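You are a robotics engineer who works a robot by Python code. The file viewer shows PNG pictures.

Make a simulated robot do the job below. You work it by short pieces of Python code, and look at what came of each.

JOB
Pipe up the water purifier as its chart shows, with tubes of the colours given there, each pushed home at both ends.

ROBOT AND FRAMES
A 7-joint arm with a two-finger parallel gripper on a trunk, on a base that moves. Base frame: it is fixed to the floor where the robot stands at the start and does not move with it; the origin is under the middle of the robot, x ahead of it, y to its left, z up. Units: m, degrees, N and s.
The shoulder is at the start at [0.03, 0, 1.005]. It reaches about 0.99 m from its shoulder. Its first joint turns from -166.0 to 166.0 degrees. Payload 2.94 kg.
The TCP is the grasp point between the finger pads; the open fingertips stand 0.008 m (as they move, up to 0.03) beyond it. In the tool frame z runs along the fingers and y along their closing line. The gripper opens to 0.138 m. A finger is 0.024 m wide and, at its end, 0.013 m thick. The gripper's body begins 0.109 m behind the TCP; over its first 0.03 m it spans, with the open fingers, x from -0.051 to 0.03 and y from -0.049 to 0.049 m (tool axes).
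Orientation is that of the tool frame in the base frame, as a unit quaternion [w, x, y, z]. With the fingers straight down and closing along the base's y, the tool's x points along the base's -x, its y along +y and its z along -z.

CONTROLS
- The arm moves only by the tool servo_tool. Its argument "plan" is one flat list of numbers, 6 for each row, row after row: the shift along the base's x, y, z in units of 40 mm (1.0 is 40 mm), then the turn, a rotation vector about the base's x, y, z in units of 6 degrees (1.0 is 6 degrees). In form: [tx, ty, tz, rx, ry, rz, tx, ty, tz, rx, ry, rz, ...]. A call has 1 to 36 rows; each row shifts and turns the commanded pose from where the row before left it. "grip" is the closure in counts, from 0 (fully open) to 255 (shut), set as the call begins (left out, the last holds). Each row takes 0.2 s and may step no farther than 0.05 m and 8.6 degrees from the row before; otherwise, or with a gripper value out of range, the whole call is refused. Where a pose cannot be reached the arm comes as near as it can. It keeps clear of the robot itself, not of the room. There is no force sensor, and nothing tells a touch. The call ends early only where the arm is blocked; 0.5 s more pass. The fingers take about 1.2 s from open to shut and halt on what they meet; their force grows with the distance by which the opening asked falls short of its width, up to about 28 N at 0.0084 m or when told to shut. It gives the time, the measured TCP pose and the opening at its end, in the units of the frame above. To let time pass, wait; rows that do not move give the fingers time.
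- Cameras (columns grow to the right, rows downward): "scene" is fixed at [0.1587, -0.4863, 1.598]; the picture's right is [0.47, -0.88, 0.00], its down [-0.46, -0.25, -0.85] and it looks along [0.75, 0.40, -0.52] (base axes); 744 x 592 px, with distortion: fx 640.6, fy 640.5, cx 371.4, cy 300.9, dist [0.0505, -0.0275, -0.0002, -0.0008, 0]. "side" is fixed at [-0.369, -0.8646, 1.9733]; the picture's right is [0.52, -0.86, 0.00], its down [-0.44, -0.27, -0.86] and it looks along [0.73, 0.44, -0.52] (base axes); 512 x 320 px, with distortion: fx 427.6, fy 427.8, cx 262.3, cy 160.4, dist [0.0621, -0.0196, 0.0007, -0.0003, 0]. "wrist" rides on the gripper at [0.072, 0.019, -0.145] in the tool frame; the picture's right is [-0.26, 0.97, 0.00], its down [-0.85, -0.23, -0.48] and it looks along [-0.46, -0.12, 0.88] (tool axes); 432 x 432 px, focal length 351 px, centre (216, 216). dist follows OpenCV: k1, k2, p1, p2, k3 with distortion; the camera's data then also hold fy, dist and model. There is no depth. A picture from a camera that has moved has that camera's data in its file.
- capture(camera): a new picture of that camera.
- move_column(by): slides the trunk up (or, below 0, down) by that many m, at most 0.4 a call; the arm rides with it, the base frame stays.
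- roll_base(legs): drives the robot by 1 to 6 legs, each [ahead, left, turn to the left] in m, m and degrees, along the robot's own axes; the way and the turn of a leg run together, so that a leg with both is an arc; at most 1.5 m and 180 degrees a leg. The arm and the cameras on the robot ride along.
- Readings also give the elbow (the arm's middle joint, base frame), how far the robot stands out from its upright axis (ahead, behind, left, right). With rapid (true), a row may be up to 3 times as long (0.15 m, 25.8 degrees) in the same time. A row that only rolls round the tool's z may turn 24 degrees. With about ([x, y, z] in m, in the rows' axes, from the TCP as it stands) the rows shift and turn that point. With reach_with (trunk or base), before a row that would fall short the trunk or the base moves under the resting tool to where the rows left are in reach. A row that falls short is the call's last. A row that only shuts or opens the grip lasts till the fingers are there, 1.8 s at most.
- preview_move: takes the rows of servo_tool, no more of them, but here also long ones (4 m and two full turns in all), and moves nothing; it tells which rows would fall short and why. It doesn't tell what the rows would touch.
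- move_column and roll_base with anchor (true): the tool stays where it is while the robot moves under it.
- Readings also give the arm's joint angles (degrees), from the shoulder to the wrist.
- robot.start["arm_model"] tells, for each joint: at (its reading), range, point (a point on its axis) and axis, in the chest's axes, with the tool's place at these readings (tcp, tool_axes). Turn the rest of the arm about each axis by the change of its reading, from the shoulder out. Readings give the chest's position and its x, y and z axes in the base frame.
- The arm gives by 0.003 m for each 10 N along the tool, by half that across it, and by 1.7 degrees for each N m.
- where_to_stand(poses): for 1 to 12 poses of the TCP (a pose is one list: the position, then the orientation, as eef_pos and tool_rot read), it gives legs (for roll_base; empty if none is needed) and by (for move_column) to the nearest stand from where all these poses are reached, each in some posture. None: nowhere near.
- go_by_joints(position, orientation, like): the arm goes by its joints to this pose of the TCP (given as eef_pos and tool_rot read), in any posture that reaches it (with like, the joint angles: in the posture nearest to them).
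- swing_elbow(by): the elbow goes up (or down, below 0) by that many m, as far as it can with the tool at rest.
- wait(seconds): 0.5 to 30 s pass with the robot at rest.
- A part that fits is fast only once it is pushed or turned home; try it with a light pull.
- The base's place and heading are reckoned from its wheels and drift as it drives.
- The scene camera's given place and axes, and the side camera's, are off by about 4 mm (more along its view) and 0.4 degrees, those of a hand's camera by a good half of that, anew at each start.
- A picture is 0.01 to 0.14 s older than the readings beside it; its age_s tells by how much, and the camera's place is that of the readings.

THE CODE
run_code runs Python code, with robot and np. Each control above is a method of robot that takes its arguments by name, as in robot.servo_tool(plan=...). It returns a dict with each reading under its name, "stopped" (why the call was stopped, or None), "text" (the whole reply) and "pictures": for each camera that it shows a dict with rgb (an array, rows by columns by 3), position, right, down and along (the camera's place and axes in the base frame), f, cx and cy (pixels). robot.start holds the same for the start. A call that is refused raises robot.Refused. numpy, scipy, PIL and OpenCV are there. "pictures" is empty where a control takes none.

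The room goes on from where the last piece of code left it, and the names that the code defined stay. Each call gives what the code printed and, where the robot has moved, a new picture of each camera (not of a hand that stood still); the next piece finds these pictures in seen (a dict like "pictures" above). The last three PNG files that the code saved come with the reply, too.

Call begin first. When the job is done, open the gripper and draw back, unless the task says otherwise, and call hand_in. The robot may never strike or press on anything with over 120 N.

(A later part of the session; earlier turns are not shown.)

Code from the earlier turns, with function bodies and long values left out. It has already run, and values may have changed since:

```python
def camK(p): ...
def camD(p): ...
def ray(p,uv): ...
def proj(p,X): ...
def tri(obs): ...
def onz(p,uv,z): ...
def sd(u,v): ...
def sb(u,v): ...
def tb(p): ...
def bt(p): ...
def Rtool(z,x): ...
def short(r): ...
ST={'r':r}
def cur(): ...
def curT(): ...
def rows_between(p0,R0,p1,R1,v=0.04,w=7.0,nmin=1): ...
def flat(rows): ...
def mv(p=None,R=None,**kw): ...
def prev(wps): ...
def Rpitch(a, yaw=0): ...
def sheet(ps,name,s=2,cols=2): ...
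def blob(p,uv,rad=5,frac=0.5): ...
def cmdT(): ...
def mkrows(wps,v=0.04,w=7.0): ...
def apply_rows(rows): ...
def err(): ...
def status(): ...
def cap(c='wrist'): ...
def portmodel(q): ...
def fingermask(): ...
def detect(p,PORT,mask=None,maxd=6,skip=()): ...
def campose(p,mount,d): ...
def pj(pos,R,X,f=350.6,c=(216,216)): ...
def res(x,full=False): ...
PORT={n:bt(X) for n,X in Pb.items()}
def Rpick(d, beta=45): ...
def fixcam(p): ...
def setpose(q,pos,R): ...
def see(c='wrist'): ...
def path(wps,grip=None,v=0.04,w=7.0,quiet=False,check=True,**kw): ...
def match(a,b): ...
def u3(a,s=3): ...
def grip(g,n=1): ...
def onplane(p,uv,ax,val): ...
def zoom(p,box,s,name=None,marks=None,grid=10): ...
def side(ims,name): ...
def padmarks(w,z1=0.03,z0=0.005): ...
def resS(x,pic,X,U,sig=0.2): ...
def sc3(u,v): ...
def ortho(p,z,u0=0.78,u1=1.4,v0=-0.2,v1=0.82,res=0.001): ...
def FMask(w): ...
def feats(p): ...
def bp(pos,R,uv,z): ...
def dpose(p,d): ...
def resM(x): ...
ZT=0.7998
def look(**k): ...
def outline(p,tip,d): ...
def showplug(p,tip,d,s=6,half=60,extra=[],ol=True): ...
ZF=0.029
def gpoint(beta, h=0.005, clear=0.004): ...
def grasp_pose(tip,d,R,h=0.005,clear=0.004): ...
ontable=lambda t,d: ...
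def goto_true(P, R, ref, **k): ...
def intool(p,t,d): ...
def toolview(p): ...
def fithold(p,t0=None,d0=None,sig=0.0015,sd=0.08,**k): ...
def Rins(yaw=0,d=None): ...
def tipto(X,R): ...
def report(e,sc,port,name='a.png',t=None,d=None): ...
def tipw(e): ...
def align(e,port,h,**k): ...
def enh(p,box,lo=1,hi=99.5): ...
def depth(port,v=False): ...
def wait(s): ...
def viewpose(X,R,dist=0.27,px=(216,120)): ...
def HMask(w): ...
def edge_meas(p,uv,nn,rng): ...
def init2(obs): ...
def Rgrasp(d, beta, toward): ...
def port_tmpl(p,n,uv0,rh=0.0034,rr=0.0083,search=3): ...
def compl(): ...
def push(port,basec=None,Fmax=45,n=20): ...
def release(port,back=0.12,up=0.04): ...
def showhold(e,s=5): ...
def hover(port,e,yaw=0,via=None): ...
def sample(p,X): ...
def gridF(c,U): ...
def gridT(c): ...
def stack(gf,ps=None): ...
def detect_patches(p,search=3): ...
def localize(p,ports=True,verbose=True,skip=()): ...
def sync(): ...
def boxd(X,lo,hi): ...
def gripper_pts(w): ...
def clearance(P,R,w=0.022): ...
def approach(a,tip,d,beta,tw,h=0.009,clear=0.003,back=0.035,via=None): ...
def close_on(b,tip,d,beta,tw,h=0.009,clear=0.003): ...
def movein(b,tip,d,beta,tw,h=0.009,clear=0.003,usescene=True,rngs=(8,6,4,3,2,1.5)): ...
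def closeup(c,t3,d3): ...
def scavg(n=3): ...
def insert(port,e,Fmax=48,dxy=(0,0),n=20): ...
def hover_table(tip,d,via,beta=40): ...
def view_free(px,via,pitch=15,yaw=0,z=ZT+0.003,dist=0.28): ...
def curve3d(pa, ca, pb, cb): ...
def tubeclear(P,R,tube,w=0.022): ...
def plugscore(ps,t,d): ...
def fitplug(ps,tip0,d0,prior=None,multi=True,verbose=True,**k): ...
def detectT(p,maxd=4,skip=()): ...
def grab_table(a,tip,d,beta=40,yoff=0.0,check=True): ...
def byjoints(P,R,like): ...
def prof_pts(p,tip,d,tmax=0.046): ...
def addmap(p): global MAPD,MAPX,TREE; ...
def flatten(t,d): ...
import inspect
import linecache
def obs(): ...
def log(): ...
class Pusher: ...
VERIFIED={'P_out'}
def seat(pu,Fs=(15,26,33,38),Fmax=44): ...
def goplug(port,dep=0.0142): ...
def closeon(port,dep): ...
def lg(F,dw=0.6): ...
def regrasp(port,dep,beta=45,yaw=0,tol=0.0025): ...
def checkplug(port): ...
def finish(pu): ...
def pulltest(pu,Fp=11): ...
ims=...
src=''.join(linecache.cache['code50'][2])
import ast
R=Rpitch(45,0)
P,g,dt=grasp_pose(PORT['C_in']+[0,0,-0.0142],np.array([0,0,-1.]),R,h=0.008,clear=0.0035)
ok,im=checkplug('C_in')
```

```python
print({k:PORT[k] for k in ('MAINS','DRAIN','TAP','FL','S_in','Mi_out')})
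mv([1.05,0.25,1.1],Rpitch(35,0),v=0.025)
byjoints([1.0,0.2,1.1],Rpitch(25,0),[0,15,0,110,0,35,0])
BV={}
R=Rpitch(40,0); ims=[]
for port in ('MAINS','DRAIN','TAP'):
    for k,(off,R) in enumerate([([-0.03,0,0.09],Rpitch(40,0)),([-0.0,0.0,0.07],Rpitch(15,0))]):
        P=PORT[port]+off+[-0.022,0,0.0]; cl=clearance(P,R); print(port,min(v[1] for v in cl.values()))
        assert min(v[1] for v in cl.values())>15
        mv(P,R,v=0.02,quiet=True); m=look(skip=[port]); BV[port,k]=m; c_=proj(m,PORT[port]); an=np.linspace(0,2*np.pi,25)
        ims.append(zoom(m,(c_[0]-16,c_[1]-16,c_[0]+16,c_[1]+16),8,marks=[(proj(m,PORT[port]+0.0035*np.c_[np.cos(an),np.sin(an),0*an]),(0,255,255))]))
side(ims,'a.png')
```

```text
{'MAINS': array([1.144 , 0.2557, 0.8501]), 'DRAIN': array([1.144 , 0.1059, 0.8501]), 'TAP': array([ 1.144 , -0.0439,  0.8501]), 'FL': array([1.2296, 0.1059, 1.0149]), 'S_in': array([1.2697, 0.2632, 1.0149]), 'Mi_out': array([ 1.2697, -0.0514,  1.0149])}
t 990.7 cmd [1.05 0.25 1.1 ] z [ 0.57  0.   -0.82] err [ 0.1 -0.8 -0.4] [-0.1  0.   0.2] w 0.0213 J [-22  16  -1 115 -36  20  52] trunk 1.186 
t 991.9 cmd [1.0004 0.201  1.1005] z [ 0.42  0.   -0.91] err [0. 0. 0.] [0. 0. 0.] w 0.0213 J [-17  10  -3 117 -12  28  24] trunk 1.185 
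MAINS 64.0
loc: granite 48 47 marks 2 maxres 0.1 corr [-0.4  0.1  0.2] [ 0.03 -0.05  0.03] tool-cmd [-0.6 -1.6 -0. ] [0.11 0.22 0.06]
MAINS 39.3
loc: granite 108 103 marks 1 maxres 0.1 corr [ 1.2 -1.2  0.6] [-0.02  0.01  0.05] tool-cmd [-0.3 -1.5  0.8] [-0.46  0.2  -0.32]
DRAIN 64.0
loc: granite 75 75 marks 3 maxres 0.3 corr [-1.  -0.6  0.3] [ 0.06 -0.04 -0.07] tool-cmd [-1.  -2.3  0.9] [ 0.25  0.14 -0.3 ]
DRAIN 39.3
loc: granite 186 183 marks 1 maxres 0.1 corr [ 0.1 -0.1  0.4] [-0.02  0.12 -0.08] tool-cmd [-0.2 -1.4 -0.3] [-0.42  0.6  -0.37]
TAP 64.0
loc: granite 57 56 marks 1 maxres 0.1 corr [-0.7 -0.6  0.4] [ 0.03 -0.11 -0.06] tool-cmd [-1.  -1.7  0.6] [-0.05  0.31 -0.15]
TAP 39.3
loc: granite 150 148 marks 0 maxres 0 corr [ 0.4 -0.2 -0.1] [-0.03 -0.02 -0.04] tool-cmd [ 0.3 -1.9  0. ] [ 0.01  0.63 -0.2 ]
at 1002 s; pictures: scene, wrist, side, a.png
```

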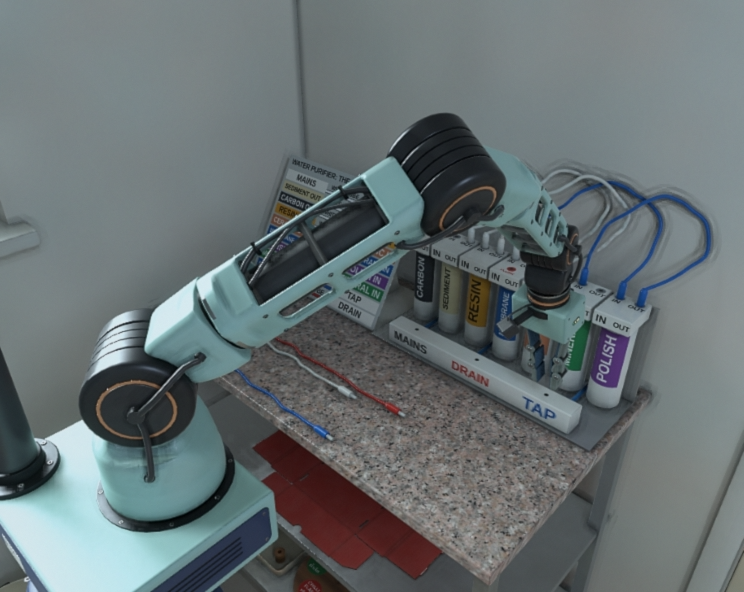

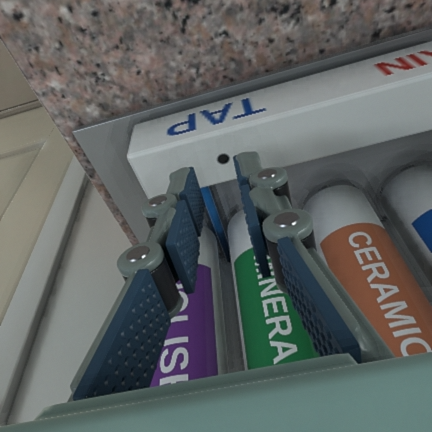

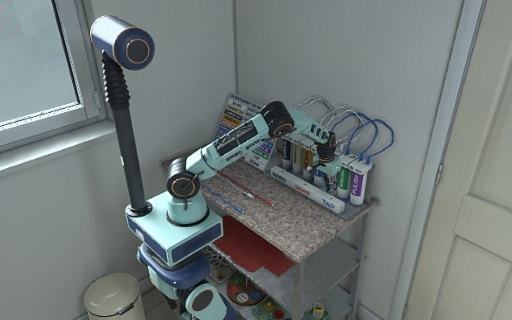

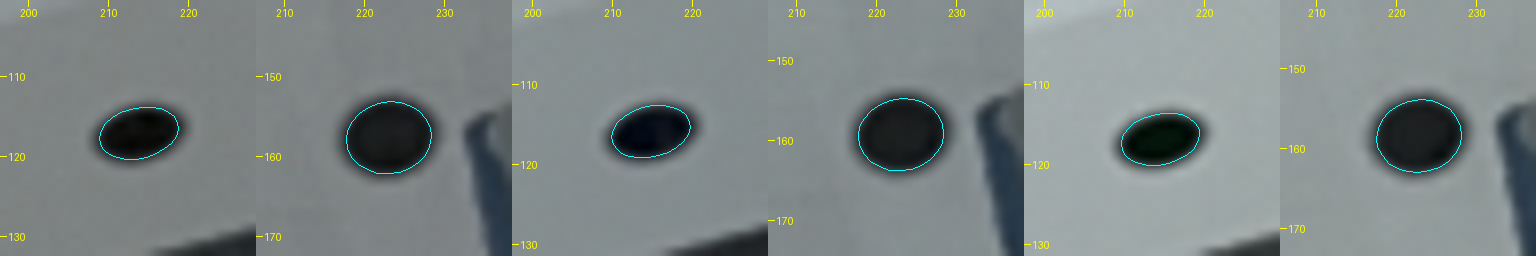

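```python
R=Rpick([0,-1,0],40); print(R[:,2],R[:,0])
path([([1.04,0.0,0.98],Rpitch(12,0)),([0.96,0.12,0.95],Rpitch(0,80)),([0.92,0.22,0.92],R)],v=0.03); sync()
m=look(ports=False); addmap(m)
a,tip,d=hover_table([0.838,0.186],[0,-1],[])
```

```text
[ 0.     -0.766  -0.6428] [ 0.     -0.6428  0.766 ]
t 1007.3 cmd [0.92 0.22 0.92] z [ 0.   -0.77 -0.64] err [-1.1 -1.  -1.5] [-0.6 -0.2  0.2] w 0.0213 J [-14  61  35  93 -62  92 -12] trunk 1.187 
loc: granite 828 817 marks 0 maxres 0 corr [0.2 0.1 0.6] [-0.06 -0.08  0.01] tool-cmd [-0.2 -0.2  1.3] [-0.11 -0.09 -0.06]
{'finger': ('table', 1.5), 'knuckle': ('table', 18.0), 'body': ('table', 60.3), 'cam': ('table', 155.9)}
t 1008.3 cmd [0.838  0.2341 0.8691] z [ 0.   -0.77 -0.64] err [-1.7 -1.   2.1] [ 0.  -0.1  0.1] w 0.0213 J [-18  64  36 102 -61  87   2] trunk 1.186 
loc: granite 1001 993 marks 0 maxres 0 corr [ 1.3  0.5 -0.4] [-0.11 -0.01 -0.03] tool-cmd [ 1.   0.2 -0.2] [-0.15  0.05 -0.1 ]
plug tip [0.8335 0.1843 0.8062] d [-0.03  -1.    -0.005] score 21/60
at 1008 s; pictures: scene, wrist, side, a.png
```

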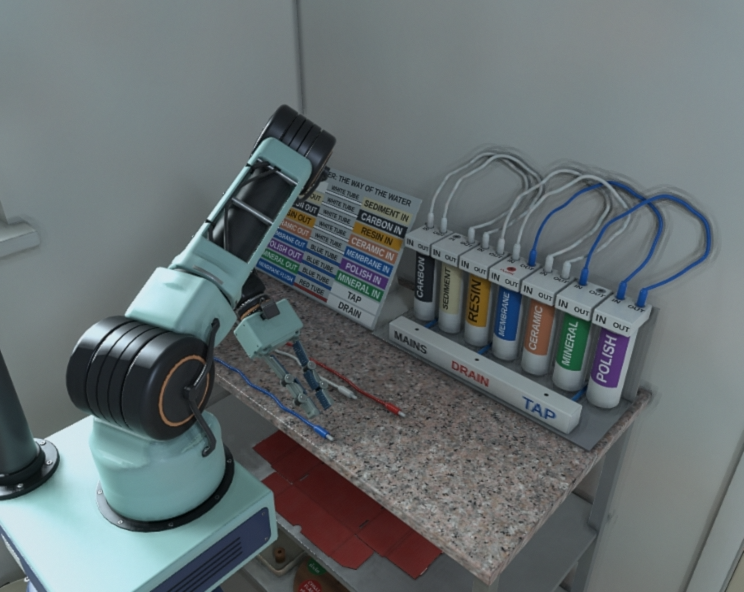

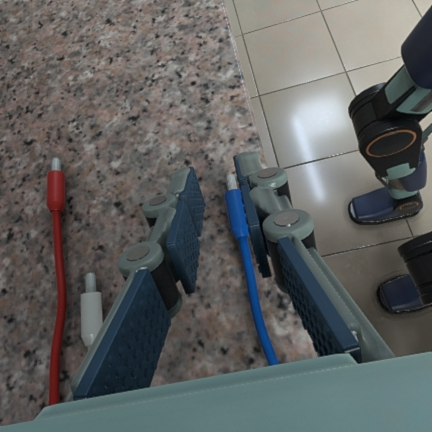

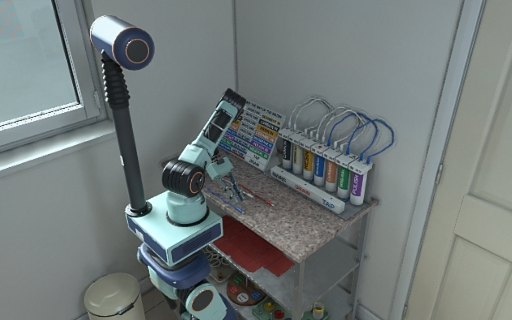

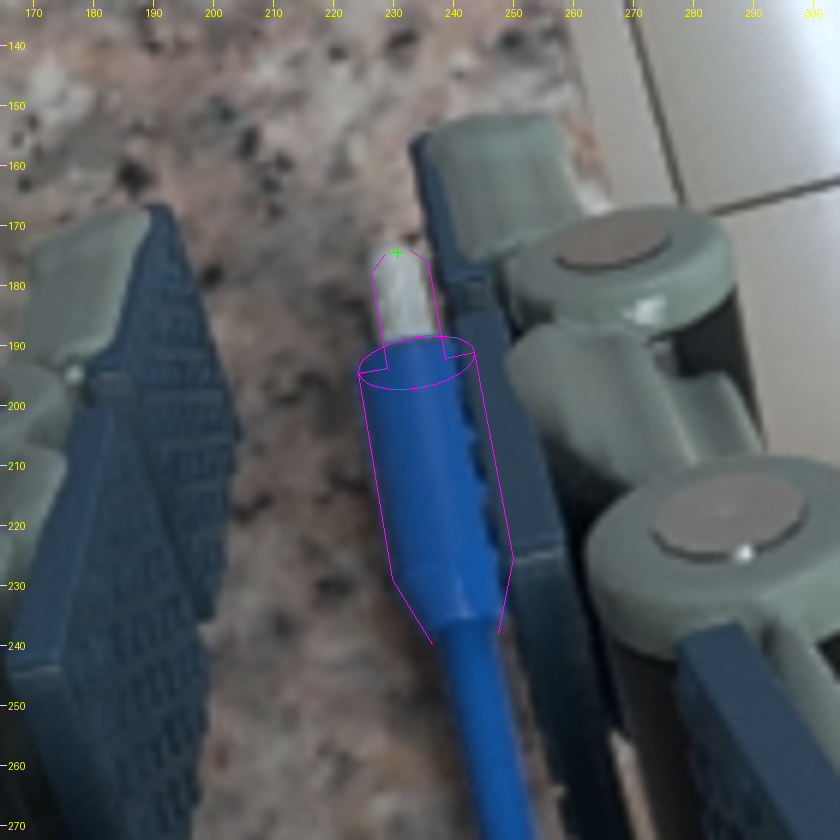

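```python
c,c2,t3,d3=grab_table(a,tip,d)
sync(); p_,R_=cmdT(); R=Rins(0)
path([(p_+[0,0,0.02],None,0.01),(tipto([0.88,0.06,0.87],R_),None,0.018),(tipto([0.93,-0.03,0.89],R_),None,0.018)],v=0.018); e1=see()
path([(tipto([1.06,-0.044,0.89],R),R,0.015)],w=5)
e=look()
side([showhold(c2),showhold(e1),showhold(e)],'a.png')
```

```text
plug tip [0.8346 0.1845 0.8061] d [-0.008 -1.    -0.011] score 32/60
loc: granite 593 590 marks 0 maxres 0 corr [ 1.2 -0.3 -0.1] [-0.03 -0.05  0.03] tool-cmd [2.7 0.8 0.1] [ 0.19 -0.05 -0.28]
plug tip [0.8346 0.1843 0.8065] d [ 0.007 -1.     0.004] score 27/60
(array([0.0142, 0.0005, 0.0506]), array([ 0.6478, -0.0148,  0.7617])) corner mm 0.6
grip 255 w 0.0136 
plug tip [0.8359 0.1843 0.8064] d [ 0.005 -1.    -0.   ] score 27/60
[ 0.0142 -0.0008  0.0507] [ 0.6448 -0.0119  0.7643]
t 1014.1 cmd [0.9296 0.0178 0.9119] z [-0.01 -0.76 -0.65] err [-0.4 -1.   0.2] [ 0.1  0.  -0. ] w 0.0136 J [  7  52  28 111 -74  76 -16] trunk 1.186 
t 1019.5 cmd [ 1.0381 -0.0438  0.9379] z [ 0.64  0.01 -0.76] err [ 3.   0.4 -1.2] [ 0.1  0.  -0.1] w 0.0136 J [  68   53   56  124 -136   24   94] trunk 1.186 
loc: granite 136 133 marks 2 maxres 0.3 corr [ 0.6 -0.3  0.7] [-0.04 -0.04 -0.02] tool-cmd [2.4 0.2 0.3] [-0.   -0.07 -0.  ]
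at 1020 s; pictures: scene, wrist, side, a.png
```

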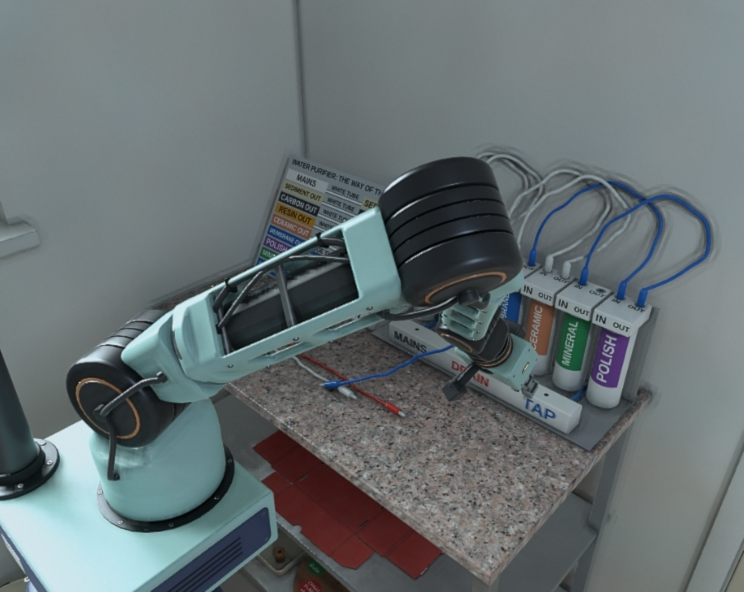

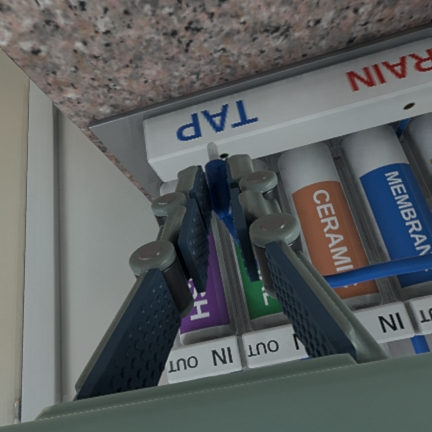

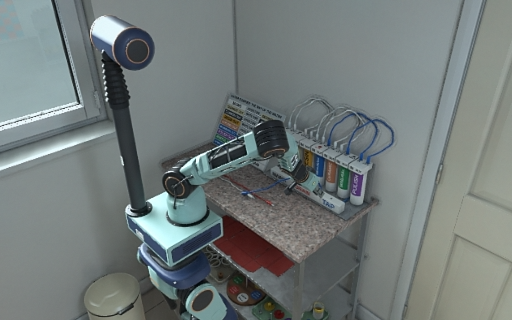

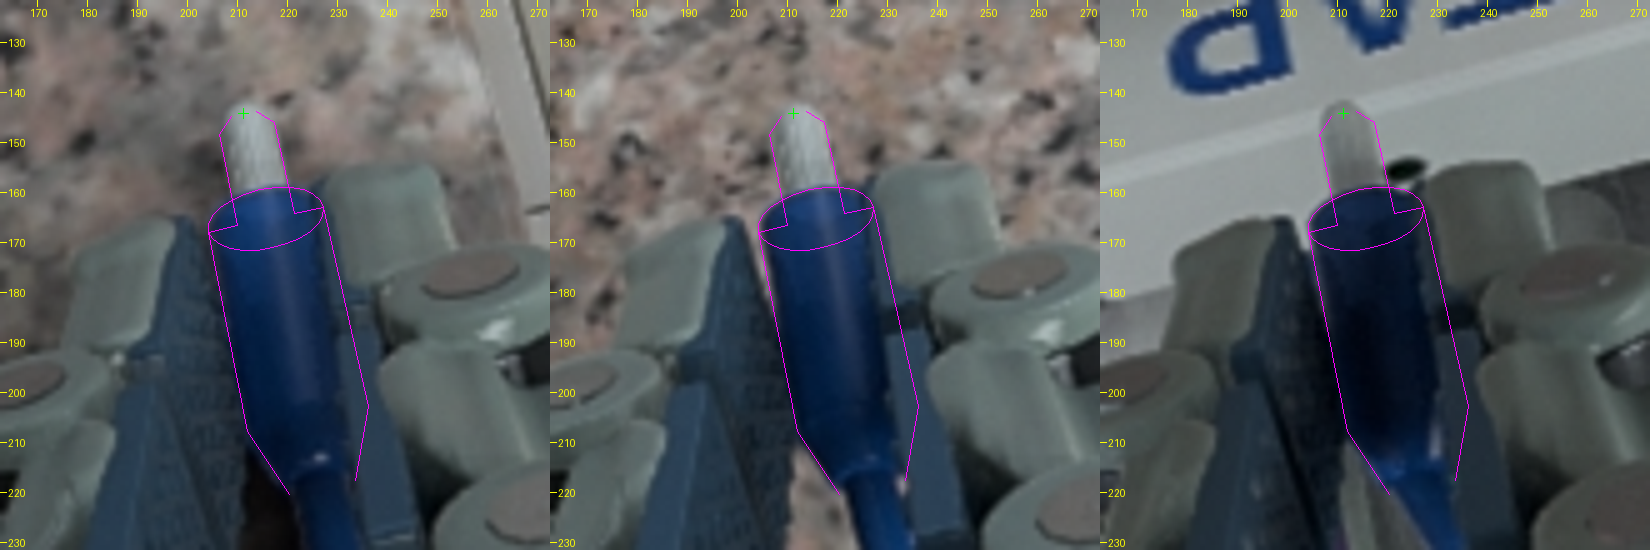

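```python
ST['r']=robot.swing_elbow(by=0.15); sync(); status()
e=look(); R=Rins(0); print(clearance(tipto(PORT['TAP']+[0,0,-0.0142],R),R,w=0.013))
e,sc=hover('TAP',e,via=[-0.03,0,0.025])
side([zoom(sc,(280,280,600,470),4,grid=20)],'b.png')
```

```text
t 1022.8 cmd [ 1.0401 -0.0432  0.9373] z [ 0.64  0.01 -0.76] err [0. 0. 0.] [0. 0. 0.] w 0.0136 J [  56   43   40  124 -163   16  129] trunk 1.186 
loc: granite 134 132 marks 1 maxres 0.0 corr [ 1.3 -0.4  0.3] [-0.    0.05 -0.06] tool-cmd [ 0.3 -0.6  0.2] [-0.05  0.05 -0.11]
{'finger': ('bar', 3.6), 'knuckle': ('bar', 26.2), 'body': ('heads', 114.8), 'cam': ('table', 123.9)}
t 1025.1 cmd [ 1.1219 -0.0431  0.9097] z [ 0.64  0.01 -0.76] err [0.5 0.3 1. ] [-0.3 -0.1 -0.2] w 0.0136 J [  48   54   39  108 -142   15  107] trunk 1.189 
loc: granite 29 27 marks 1 maxres 0.0 corr [ 0.1 -0.5 -0.7] [ 0.03  0.02 -0.13] tool-cmd [-0.  -0.6  0.3] [-0.35 -0.21 -0.36]
tip-port mm [-0.1 -0.5 12.2] d [ 0.004 -0.006 -1.   ]
at 1025 s; pictures: scene, wrist, side, a.png, b.png
```

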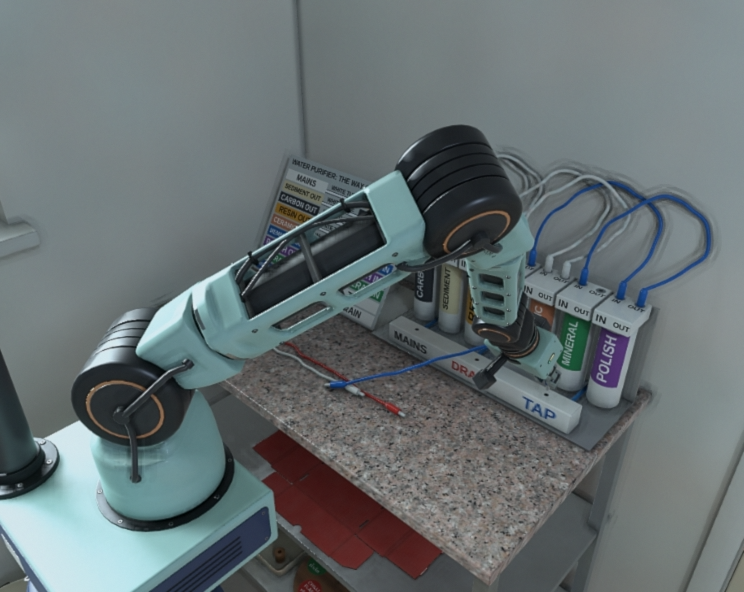

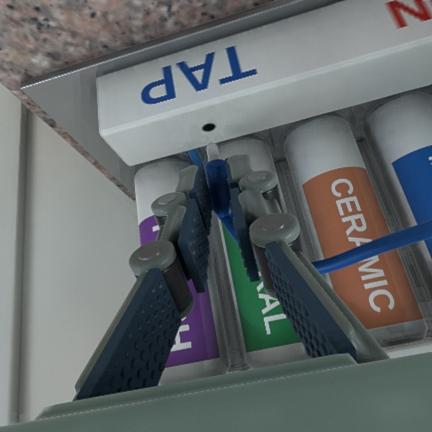

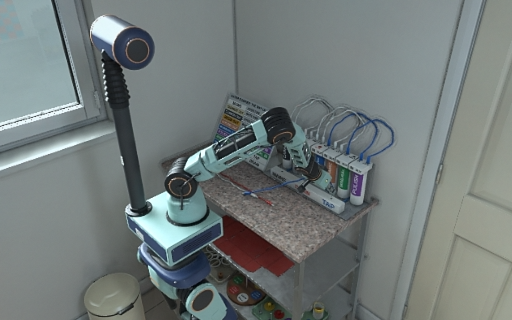

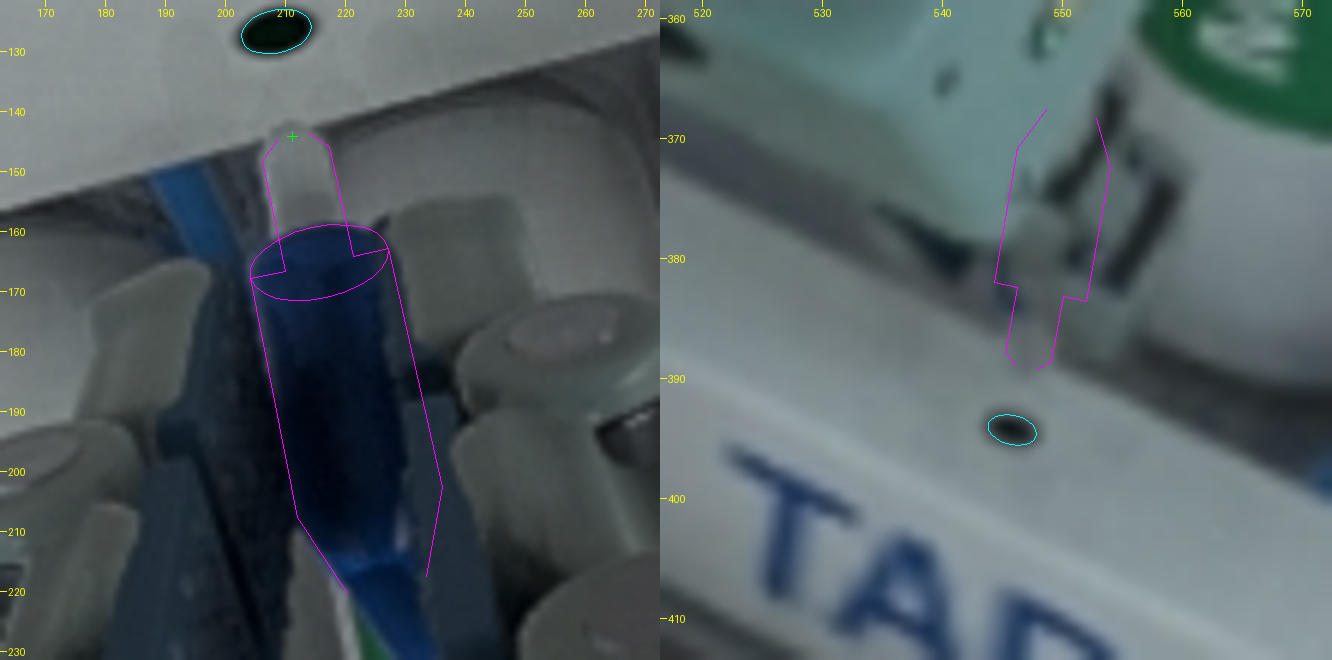

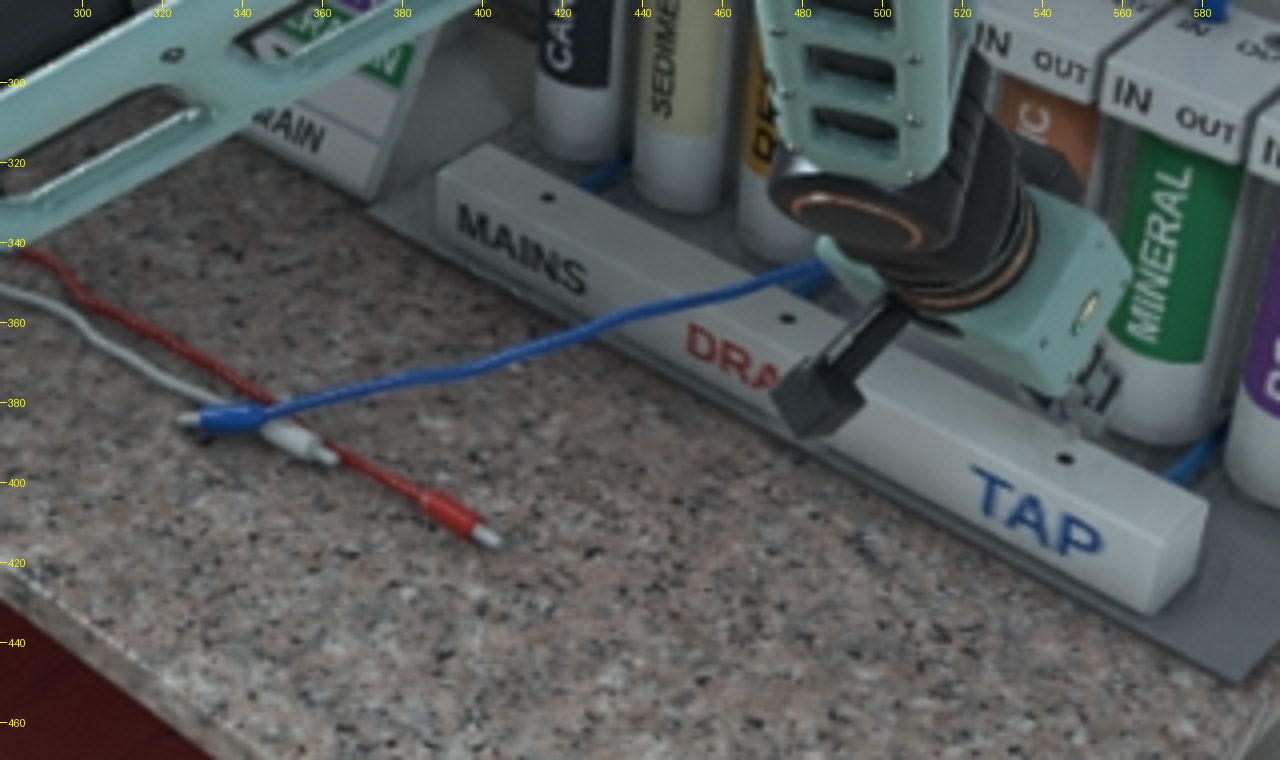

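```python
def insert2(port,e,full=True,Fcatch=26):
    def obs():
        e=look(skip=[port],verbose=False); return e,tipw(e)-PORT[port]
    mv(cmdT()[0]+PORT[port]+[0,0,0.003]-tipw(e),None,v=0.005,quiet=True); e,r_=obs(); print('hover',(r_*1000).round(1),'marks',e['ports'])
    for k in range(2):
        if np.abs(r_[:2]).max()>0.0007:
            mv(cmdT()[0]+[0,0,0.0025]-r_,None,v=0.003,quiet=True); e,r_=obs(); print('hover',(r_*1000).round(1))
    pu=Pusher(port); pu.xy0=pu.xy0-pu.r[:2]
    for F in (12,12,14,18,20,22,26):
        dep=pu.to(F,0.5)
        if dep<0.0022 and pu.F>10:
            print('MISS'); pu.to(-25); return pu,False
        if dep>0.0076: break
    if not full:
        for k in range(3): pu.to(Fcatch,0.5)
        pu.to(0,0.5); print(); return pu,False
    for F in (26,30,34,38,38,42,46):
        dep=pu.to(F)
        if dep>0.0133: break
    print()
    if dep<0.0133: pu.to(0); print('stall'); return pu,False
    ok,im=finish(pu); side([im],'a.png'); return pu,ok
pu,ok=insert2('TAP',e); print(ok)
```

```text
hover [-0.1 -0.2  2.8] marks {}
 -0.54(0.6,0.6) F3 t0.003; 2.38(0.3,0.3) F0 t0.003; 4.18(0.4,0.3) F7 t0.006; 7.50(0.3,0.3) F5 t0.006; 8.98(0.5,0.3) F14 t0.007; 9.81(0.9,0.3) F23 t0.009; 12.39(1.3,0.2) F20 t0.009; 14.24(1.5,0.2) F27 t0.011;
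 14.20(1.4,0.2) F15 t0.010; 14.02(1.3,0.2) F28 t0.016; 14.04(1.3,0.2) F34 t0.016; 14.18(1.6,0.2) F39 t0.017; 14.27(1.8,0.2) F45 t0.021;
 14.34(1.4,0.1) F10 t0.008; 14.23(0.8,0.2) F0 t0.006; 14.17(0.5,0.2) F-4 t0.003; 14.15(0.0,0.2) F-8 t0.001; 14.19(-0.4,0.1) F-11 t-0.001; 14.32(-0.2,0.1) F-1 t0.002;
  pull: holds 14.27 -> 14.32
 14.43(0.1,0.2) F20 t0.009; 14.46(0.8,0.2) F38 t0.016; 14.63(0.9,0.2) F14 t0.011; 14.44(0.4,0.2) F1 t0.005;
  final 14.44 (stop 14.27)
True
at 1054 s; pictures: scene, wrist, side, a.png
```

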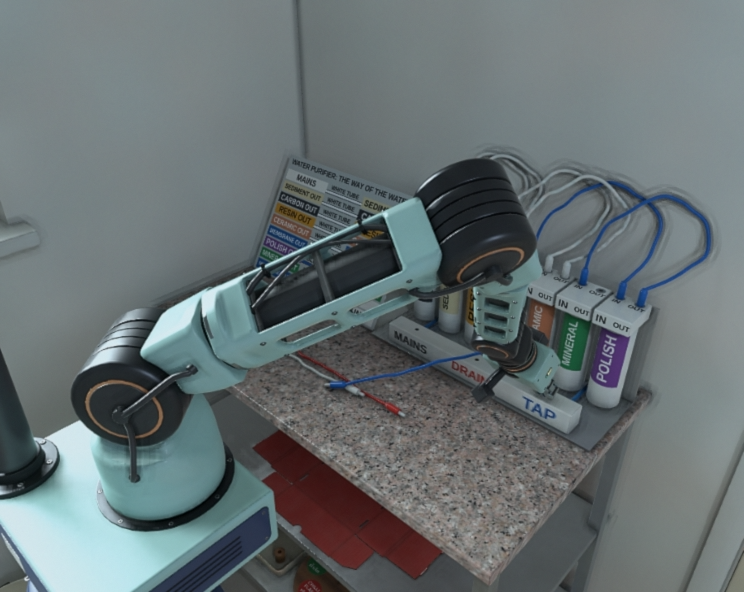

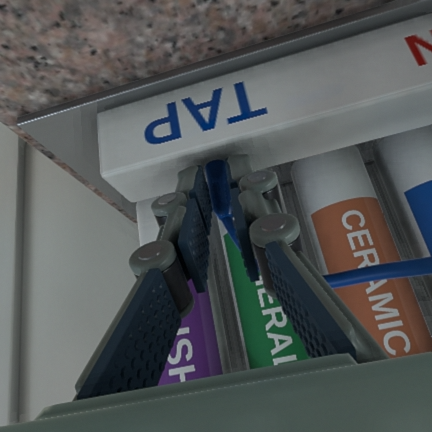

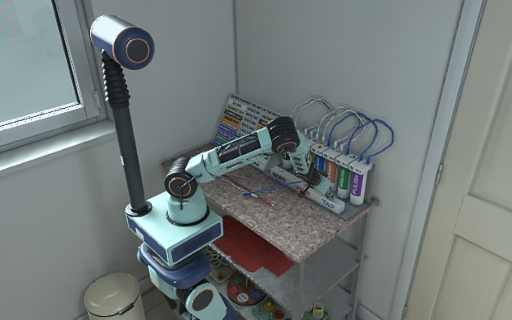

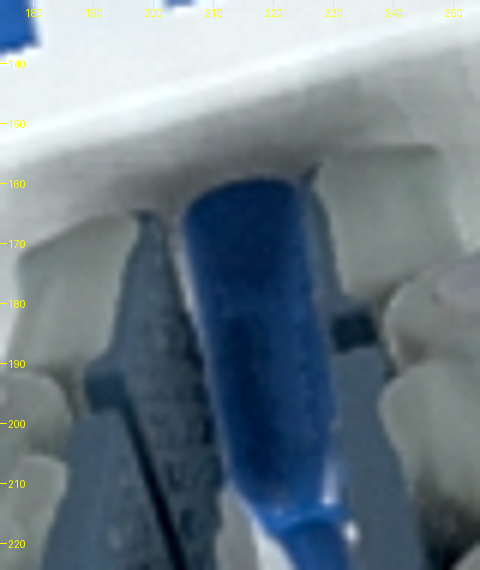

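```python
release('TAP',back=0.07,up=0.02); sync(); e1=see()
mv(cmdT()[0]+[-0.04,-0.03,0.04],None,v=0.015); mv(cmdT()[0]+[-0.02,0,0.12],None,v=0.025)
byjoints([0.98,-0.04,1.12],Rpitch(15,0),[10,10,0,110,0,45,0])
sc=see('scene')
side([zoom(sc,(280,280,600,470),4,grid=20),zoom(e1,(0,0,432,432),1.7,grid=50)],'b.png')
```

```text
grip 216 w 0.0211 
t 1056.2 cmd [ 1.0522 -0.0434  0.9031] z [ 0.64  0.01 -0.76] err [ 1.  -0.7  0.3] [-0.1 -0.4 -0.4] w 0.0211 J [  62   56   48  121 -149   24  106] trunk 1.186 
t 1057.7 cmd [ 1.0132 -0.074   0.9434] z [ 0.65  0.   -0.76] err [-1.6  0.6 -0.4] [0.1 0.  0.1] w 0.0211 J [  73   49   53  127 -146   19  101] trunk 1.186 
t 1059.1 cmd [ 0.9932 -0.074   1.0634] z [ 0.65  0.   -0.76] err [-1.8 -0.4 -0.9] [0.1 0.1 0. ] w 0.0211 J [  76   22   54  129 -131   -3  102] trunk 1.186 
t 1062.7 cmd [ 0.9796 -0.0399  1.1201] z [ 0.26  0.   -0.96] err [0. 0. 0.] [0. 0. 0.] w 0.0211 J [ 30  13  13 108   2  45 -19] trunk 1.186 
Traceback (most recent call last):
  File "code138", line 5, in <module>
    side([zoom(sc,(280,280,600,470),4,grid=20),zoom(e1,(0,0,432,432),1.7,grid=50)],'b.png')
                                               ~~~~^^^^^^^^^^^^^^^^^^^^^^^^^^^^^^
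  File "code15", line 7, in zoom
    im=Image.fromarray(p['rgb']).crop((x0,y0,x1,y1)).resize(((x1-x0)*s,(y1-y0)*s),Image.BICUBIC)
TypeError: 'float' object cannot be interpreted as an integer
at 1063 s; pictures: scene, wrist, side
```

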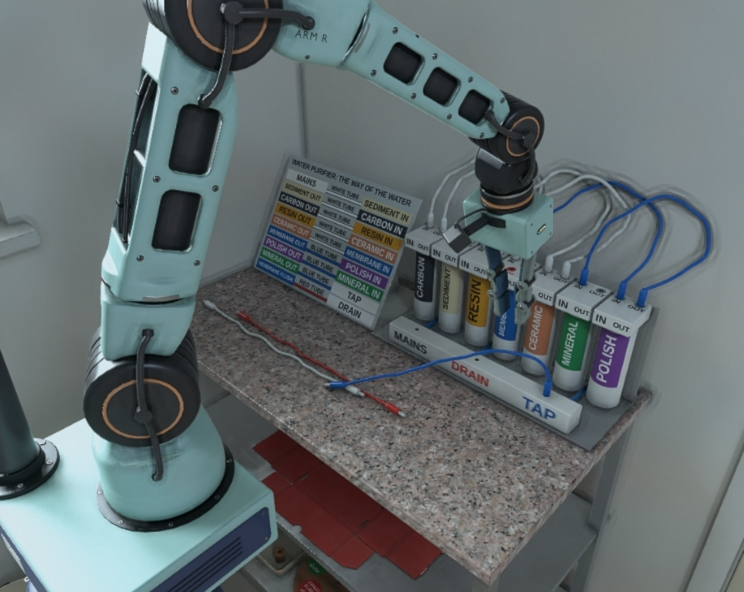

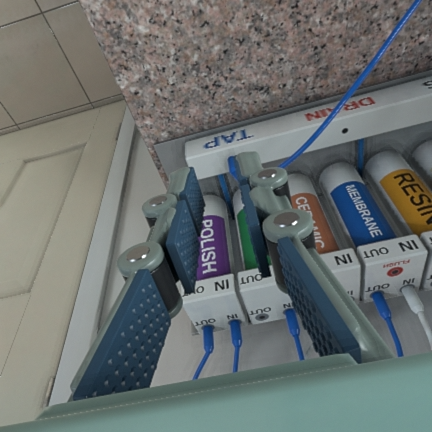

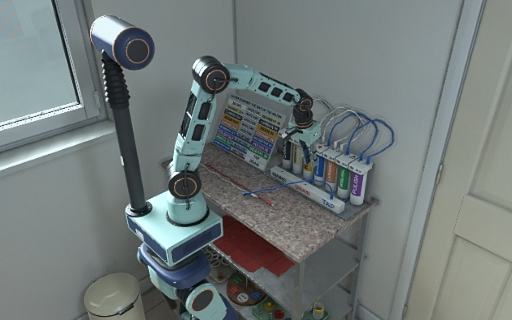

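```python
a,sc=view_free((325.5,384.5),[([0.96,0.12,1.1],Rpitch(5,-40))],pitch=-5,yaw=-56,z=ZT+0.005,dist=0.27)
```

```text
[0.9292 0.3025 0.8048]
t 1066.0 cmd [0.9547 0.2774 0.9331] z [-0.05  0.07 -1.  ] err [ 0.8  0.4 -0.8] [ 0.1 -0.1  0. ] w 0.0211 J [-10  38  11 104  -3  40  77] trunk 1.186 
loc: granite 655 646 marks 0 maxres 0 corr [ 1.4 -0.7  0. ] [0.13 0.1  0.02] tool-cmd [ 0.7 -0.6  0.1] [ 0.06  0.12 -0.06]
at 1066 s; pictures: scene, wrist, side, a.png
```

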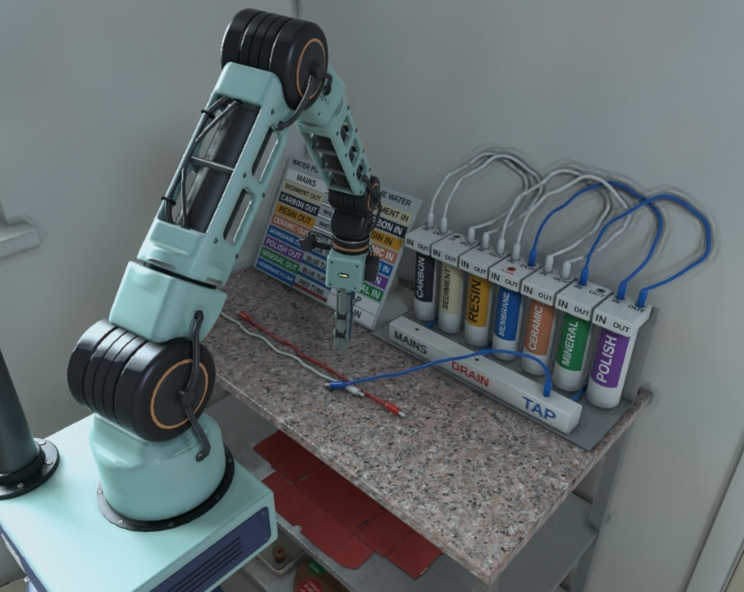

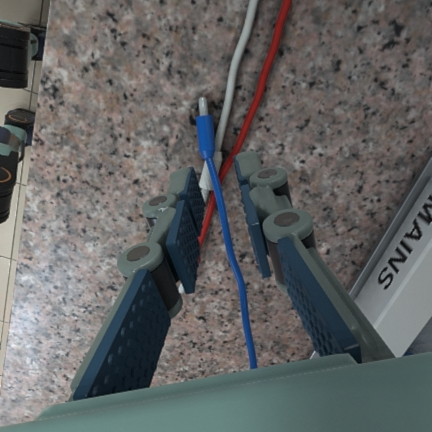

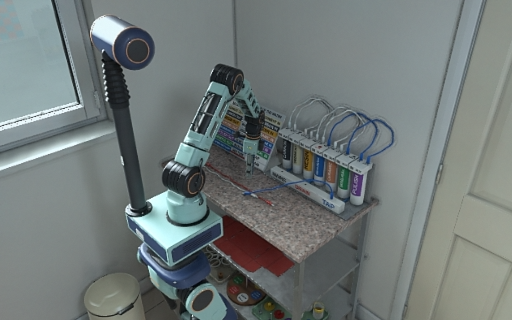

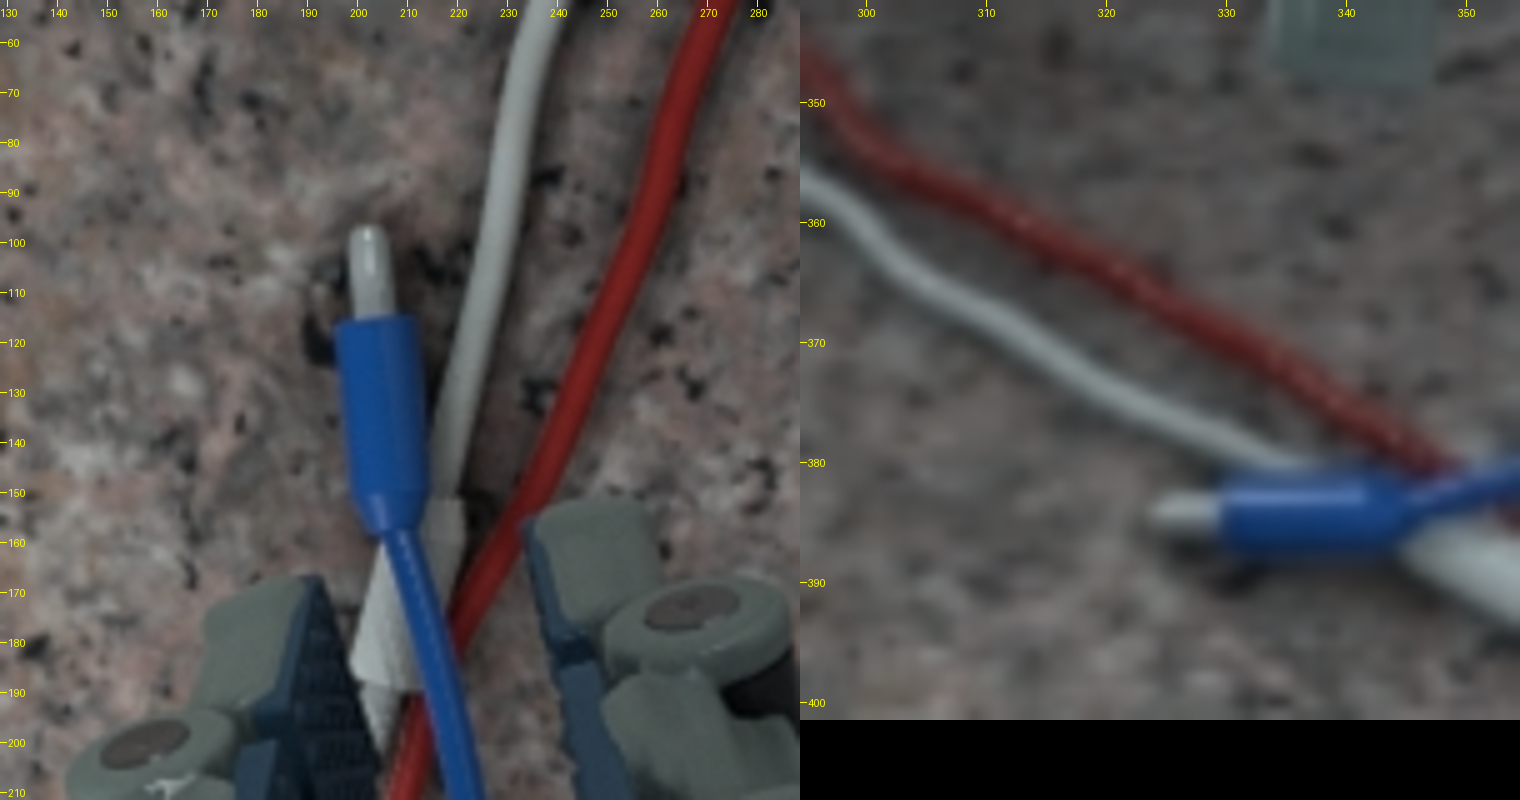

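```python
tip,d=init2([(a,(202,97.5),(206.3,157)),(sc,(323.7,384),(345.5,383.5))])
tip,d=fitplug([a,sc],tip,d)
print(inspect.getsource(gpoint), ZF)
Wt=np.array([onz(a,u,ZT+0.0033) for u in [(236,55),(230,85),(225,110),(219,135),(216,150)]]); Rt=np.array([onz(a,u,ZT+0.0033) for u in [(271,55),(259,90),(247,120),(234,152),(222,178),(210,208)]])
Wp=np.array([onz(a,u,ZT+0.0065) for u in [(214,155),(207,187),(203,202)]]); print(Wt,Wp,Rt)
mk=[]
for beta,h in ((35,0.006),(40,0.005)):
    R=Rgrasp(d,beta,[0,0,-1]); P,g,dt=grasp_pose(tip,d,R,h=h,clear=0.0035); print(beta,R[:,2].round(2),clearance(P,R))
    for s in (-1,1):
        X=P+np.array([[-.012,s*.0105,ZF],[-.012,s*.0235,ZF],[.012,s*.0235,ZF],[.012,s*.0105,ZF],[-.012,s*.0105,ZF]])@R.T
        if beta==40: mk.append((proj(a,X),(255,255,0))); print(X[:,2]-ZT)
side([showplug(a,tip,d,6,60,extra=mk),showplug(sc,tip,d,12,25)],'a.png')
```

```text
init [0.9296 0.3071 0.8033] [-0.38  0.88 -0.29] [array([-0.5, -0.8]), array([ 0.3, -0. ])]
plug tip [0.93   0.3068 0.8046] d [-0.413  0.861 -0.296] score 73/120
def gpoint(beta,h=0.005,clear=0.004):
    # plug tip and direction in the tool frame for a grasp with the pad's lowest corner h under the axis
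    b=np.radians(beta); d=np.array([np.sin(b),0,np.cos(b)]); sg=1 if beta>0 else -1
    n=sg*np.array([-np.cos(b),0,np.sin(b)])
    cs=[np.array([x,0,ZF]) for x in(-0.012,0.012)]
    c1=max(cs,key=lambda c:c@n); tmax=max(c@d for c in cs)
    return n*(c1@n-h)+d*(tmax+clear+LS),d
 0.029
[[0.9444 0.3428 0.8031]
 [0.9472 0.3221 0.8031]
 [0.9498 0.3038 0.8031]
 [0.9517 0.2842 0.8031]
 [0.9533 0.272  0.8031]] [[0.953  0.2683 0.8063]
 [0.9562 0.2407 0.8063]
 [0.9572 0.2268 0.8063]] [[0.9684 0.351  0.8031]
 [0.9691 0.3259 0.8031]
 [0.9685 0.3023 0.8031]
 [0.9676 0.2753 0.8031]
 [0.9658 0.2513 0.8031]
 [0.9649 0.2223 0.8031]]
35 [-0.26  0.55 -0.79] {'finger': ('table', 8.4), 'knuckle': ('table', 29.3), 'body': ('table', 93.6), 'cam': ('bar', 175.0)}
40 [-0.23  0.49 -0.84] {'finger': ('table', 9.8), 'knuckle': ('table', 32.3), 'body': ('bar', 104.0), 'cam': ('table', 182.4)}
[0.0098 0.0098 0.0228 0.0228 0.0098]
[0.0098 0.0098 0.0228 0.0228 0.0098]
at 1066 s; pictures: a.png
```

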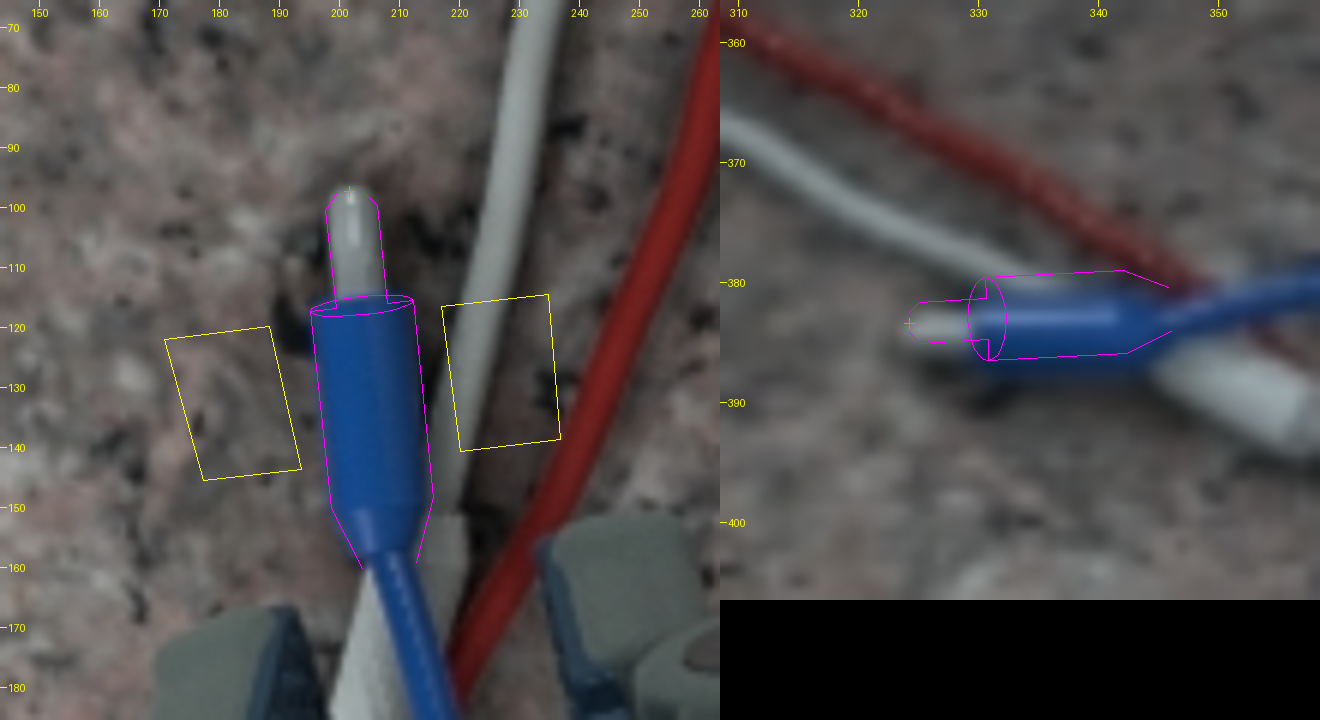

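```python
tip,d=init2([(a,(202,97.5),(206.3,157)),(sc,(323.7,384.2),(345.5,383.8))])
tip,d=fitplug([a],tip,d,lambda t,dd:[(t[2]-ZT-0.0035)/0.0005,(dd[2]+0.24)/0.04])
gp=dict(beta=40,tw=[0,0,-1],h=0.0055,clear=0.0035)
R=Rgrasp(d,40,[0,0,-1]); P,g,dt=grasp_pose(tip,d,R,h=0.0055,clear=0.0035)
goto_true(P+[0,0,0.03],R,a,v=0.02,w=5); b=look(); sc=see('scene')
tip2,d2=fitplug([a,b],tip,d); print('in tool',intool(b,tip2,d2))
side([showplug(a,tip2,d2,5,55),showplug(b,tip2,d2,5,55),showplug(sc,tip2,d2,11,25)],'a.png')
```

```text
init [0.9296 0.3071 0.8029] [-0.38  0.88 -0.29] [array([-0.5, -0.8]), array([ 0.3, -0. ])]
plug tip [0.9298 0.3072 0.803 ] d [-0.408  0.882 -0.237] score 41/60
t 1067.8 cmd [0.9463 0.2706 0.8659] z [-0.25  0.54 -0.81] err [0.1 0.9 0.6] [0.2 0.3 0.1] w 0.0211 J [18 58 28 96 14 46 55] trunk 1.186 
loc: granite 335 316 marks 0 maxres 0 corr [ 1.4 -1.8  0.4] [ 0.07  0.07 -0.01] tool-cmd [ 1.3 -1.9  0.6] [0.31 0.38 0.05]
plug tip [0.93   0.3068 0.802 ] d [-0.4    0.87  -0.287] score 77/120
in tool (array([-0.0049,  0.0003,  0.0768]), array([0.5975, 0.0055, 0.8019]))
at 1068 s; pictures: scene, wrist, side, a.png
```

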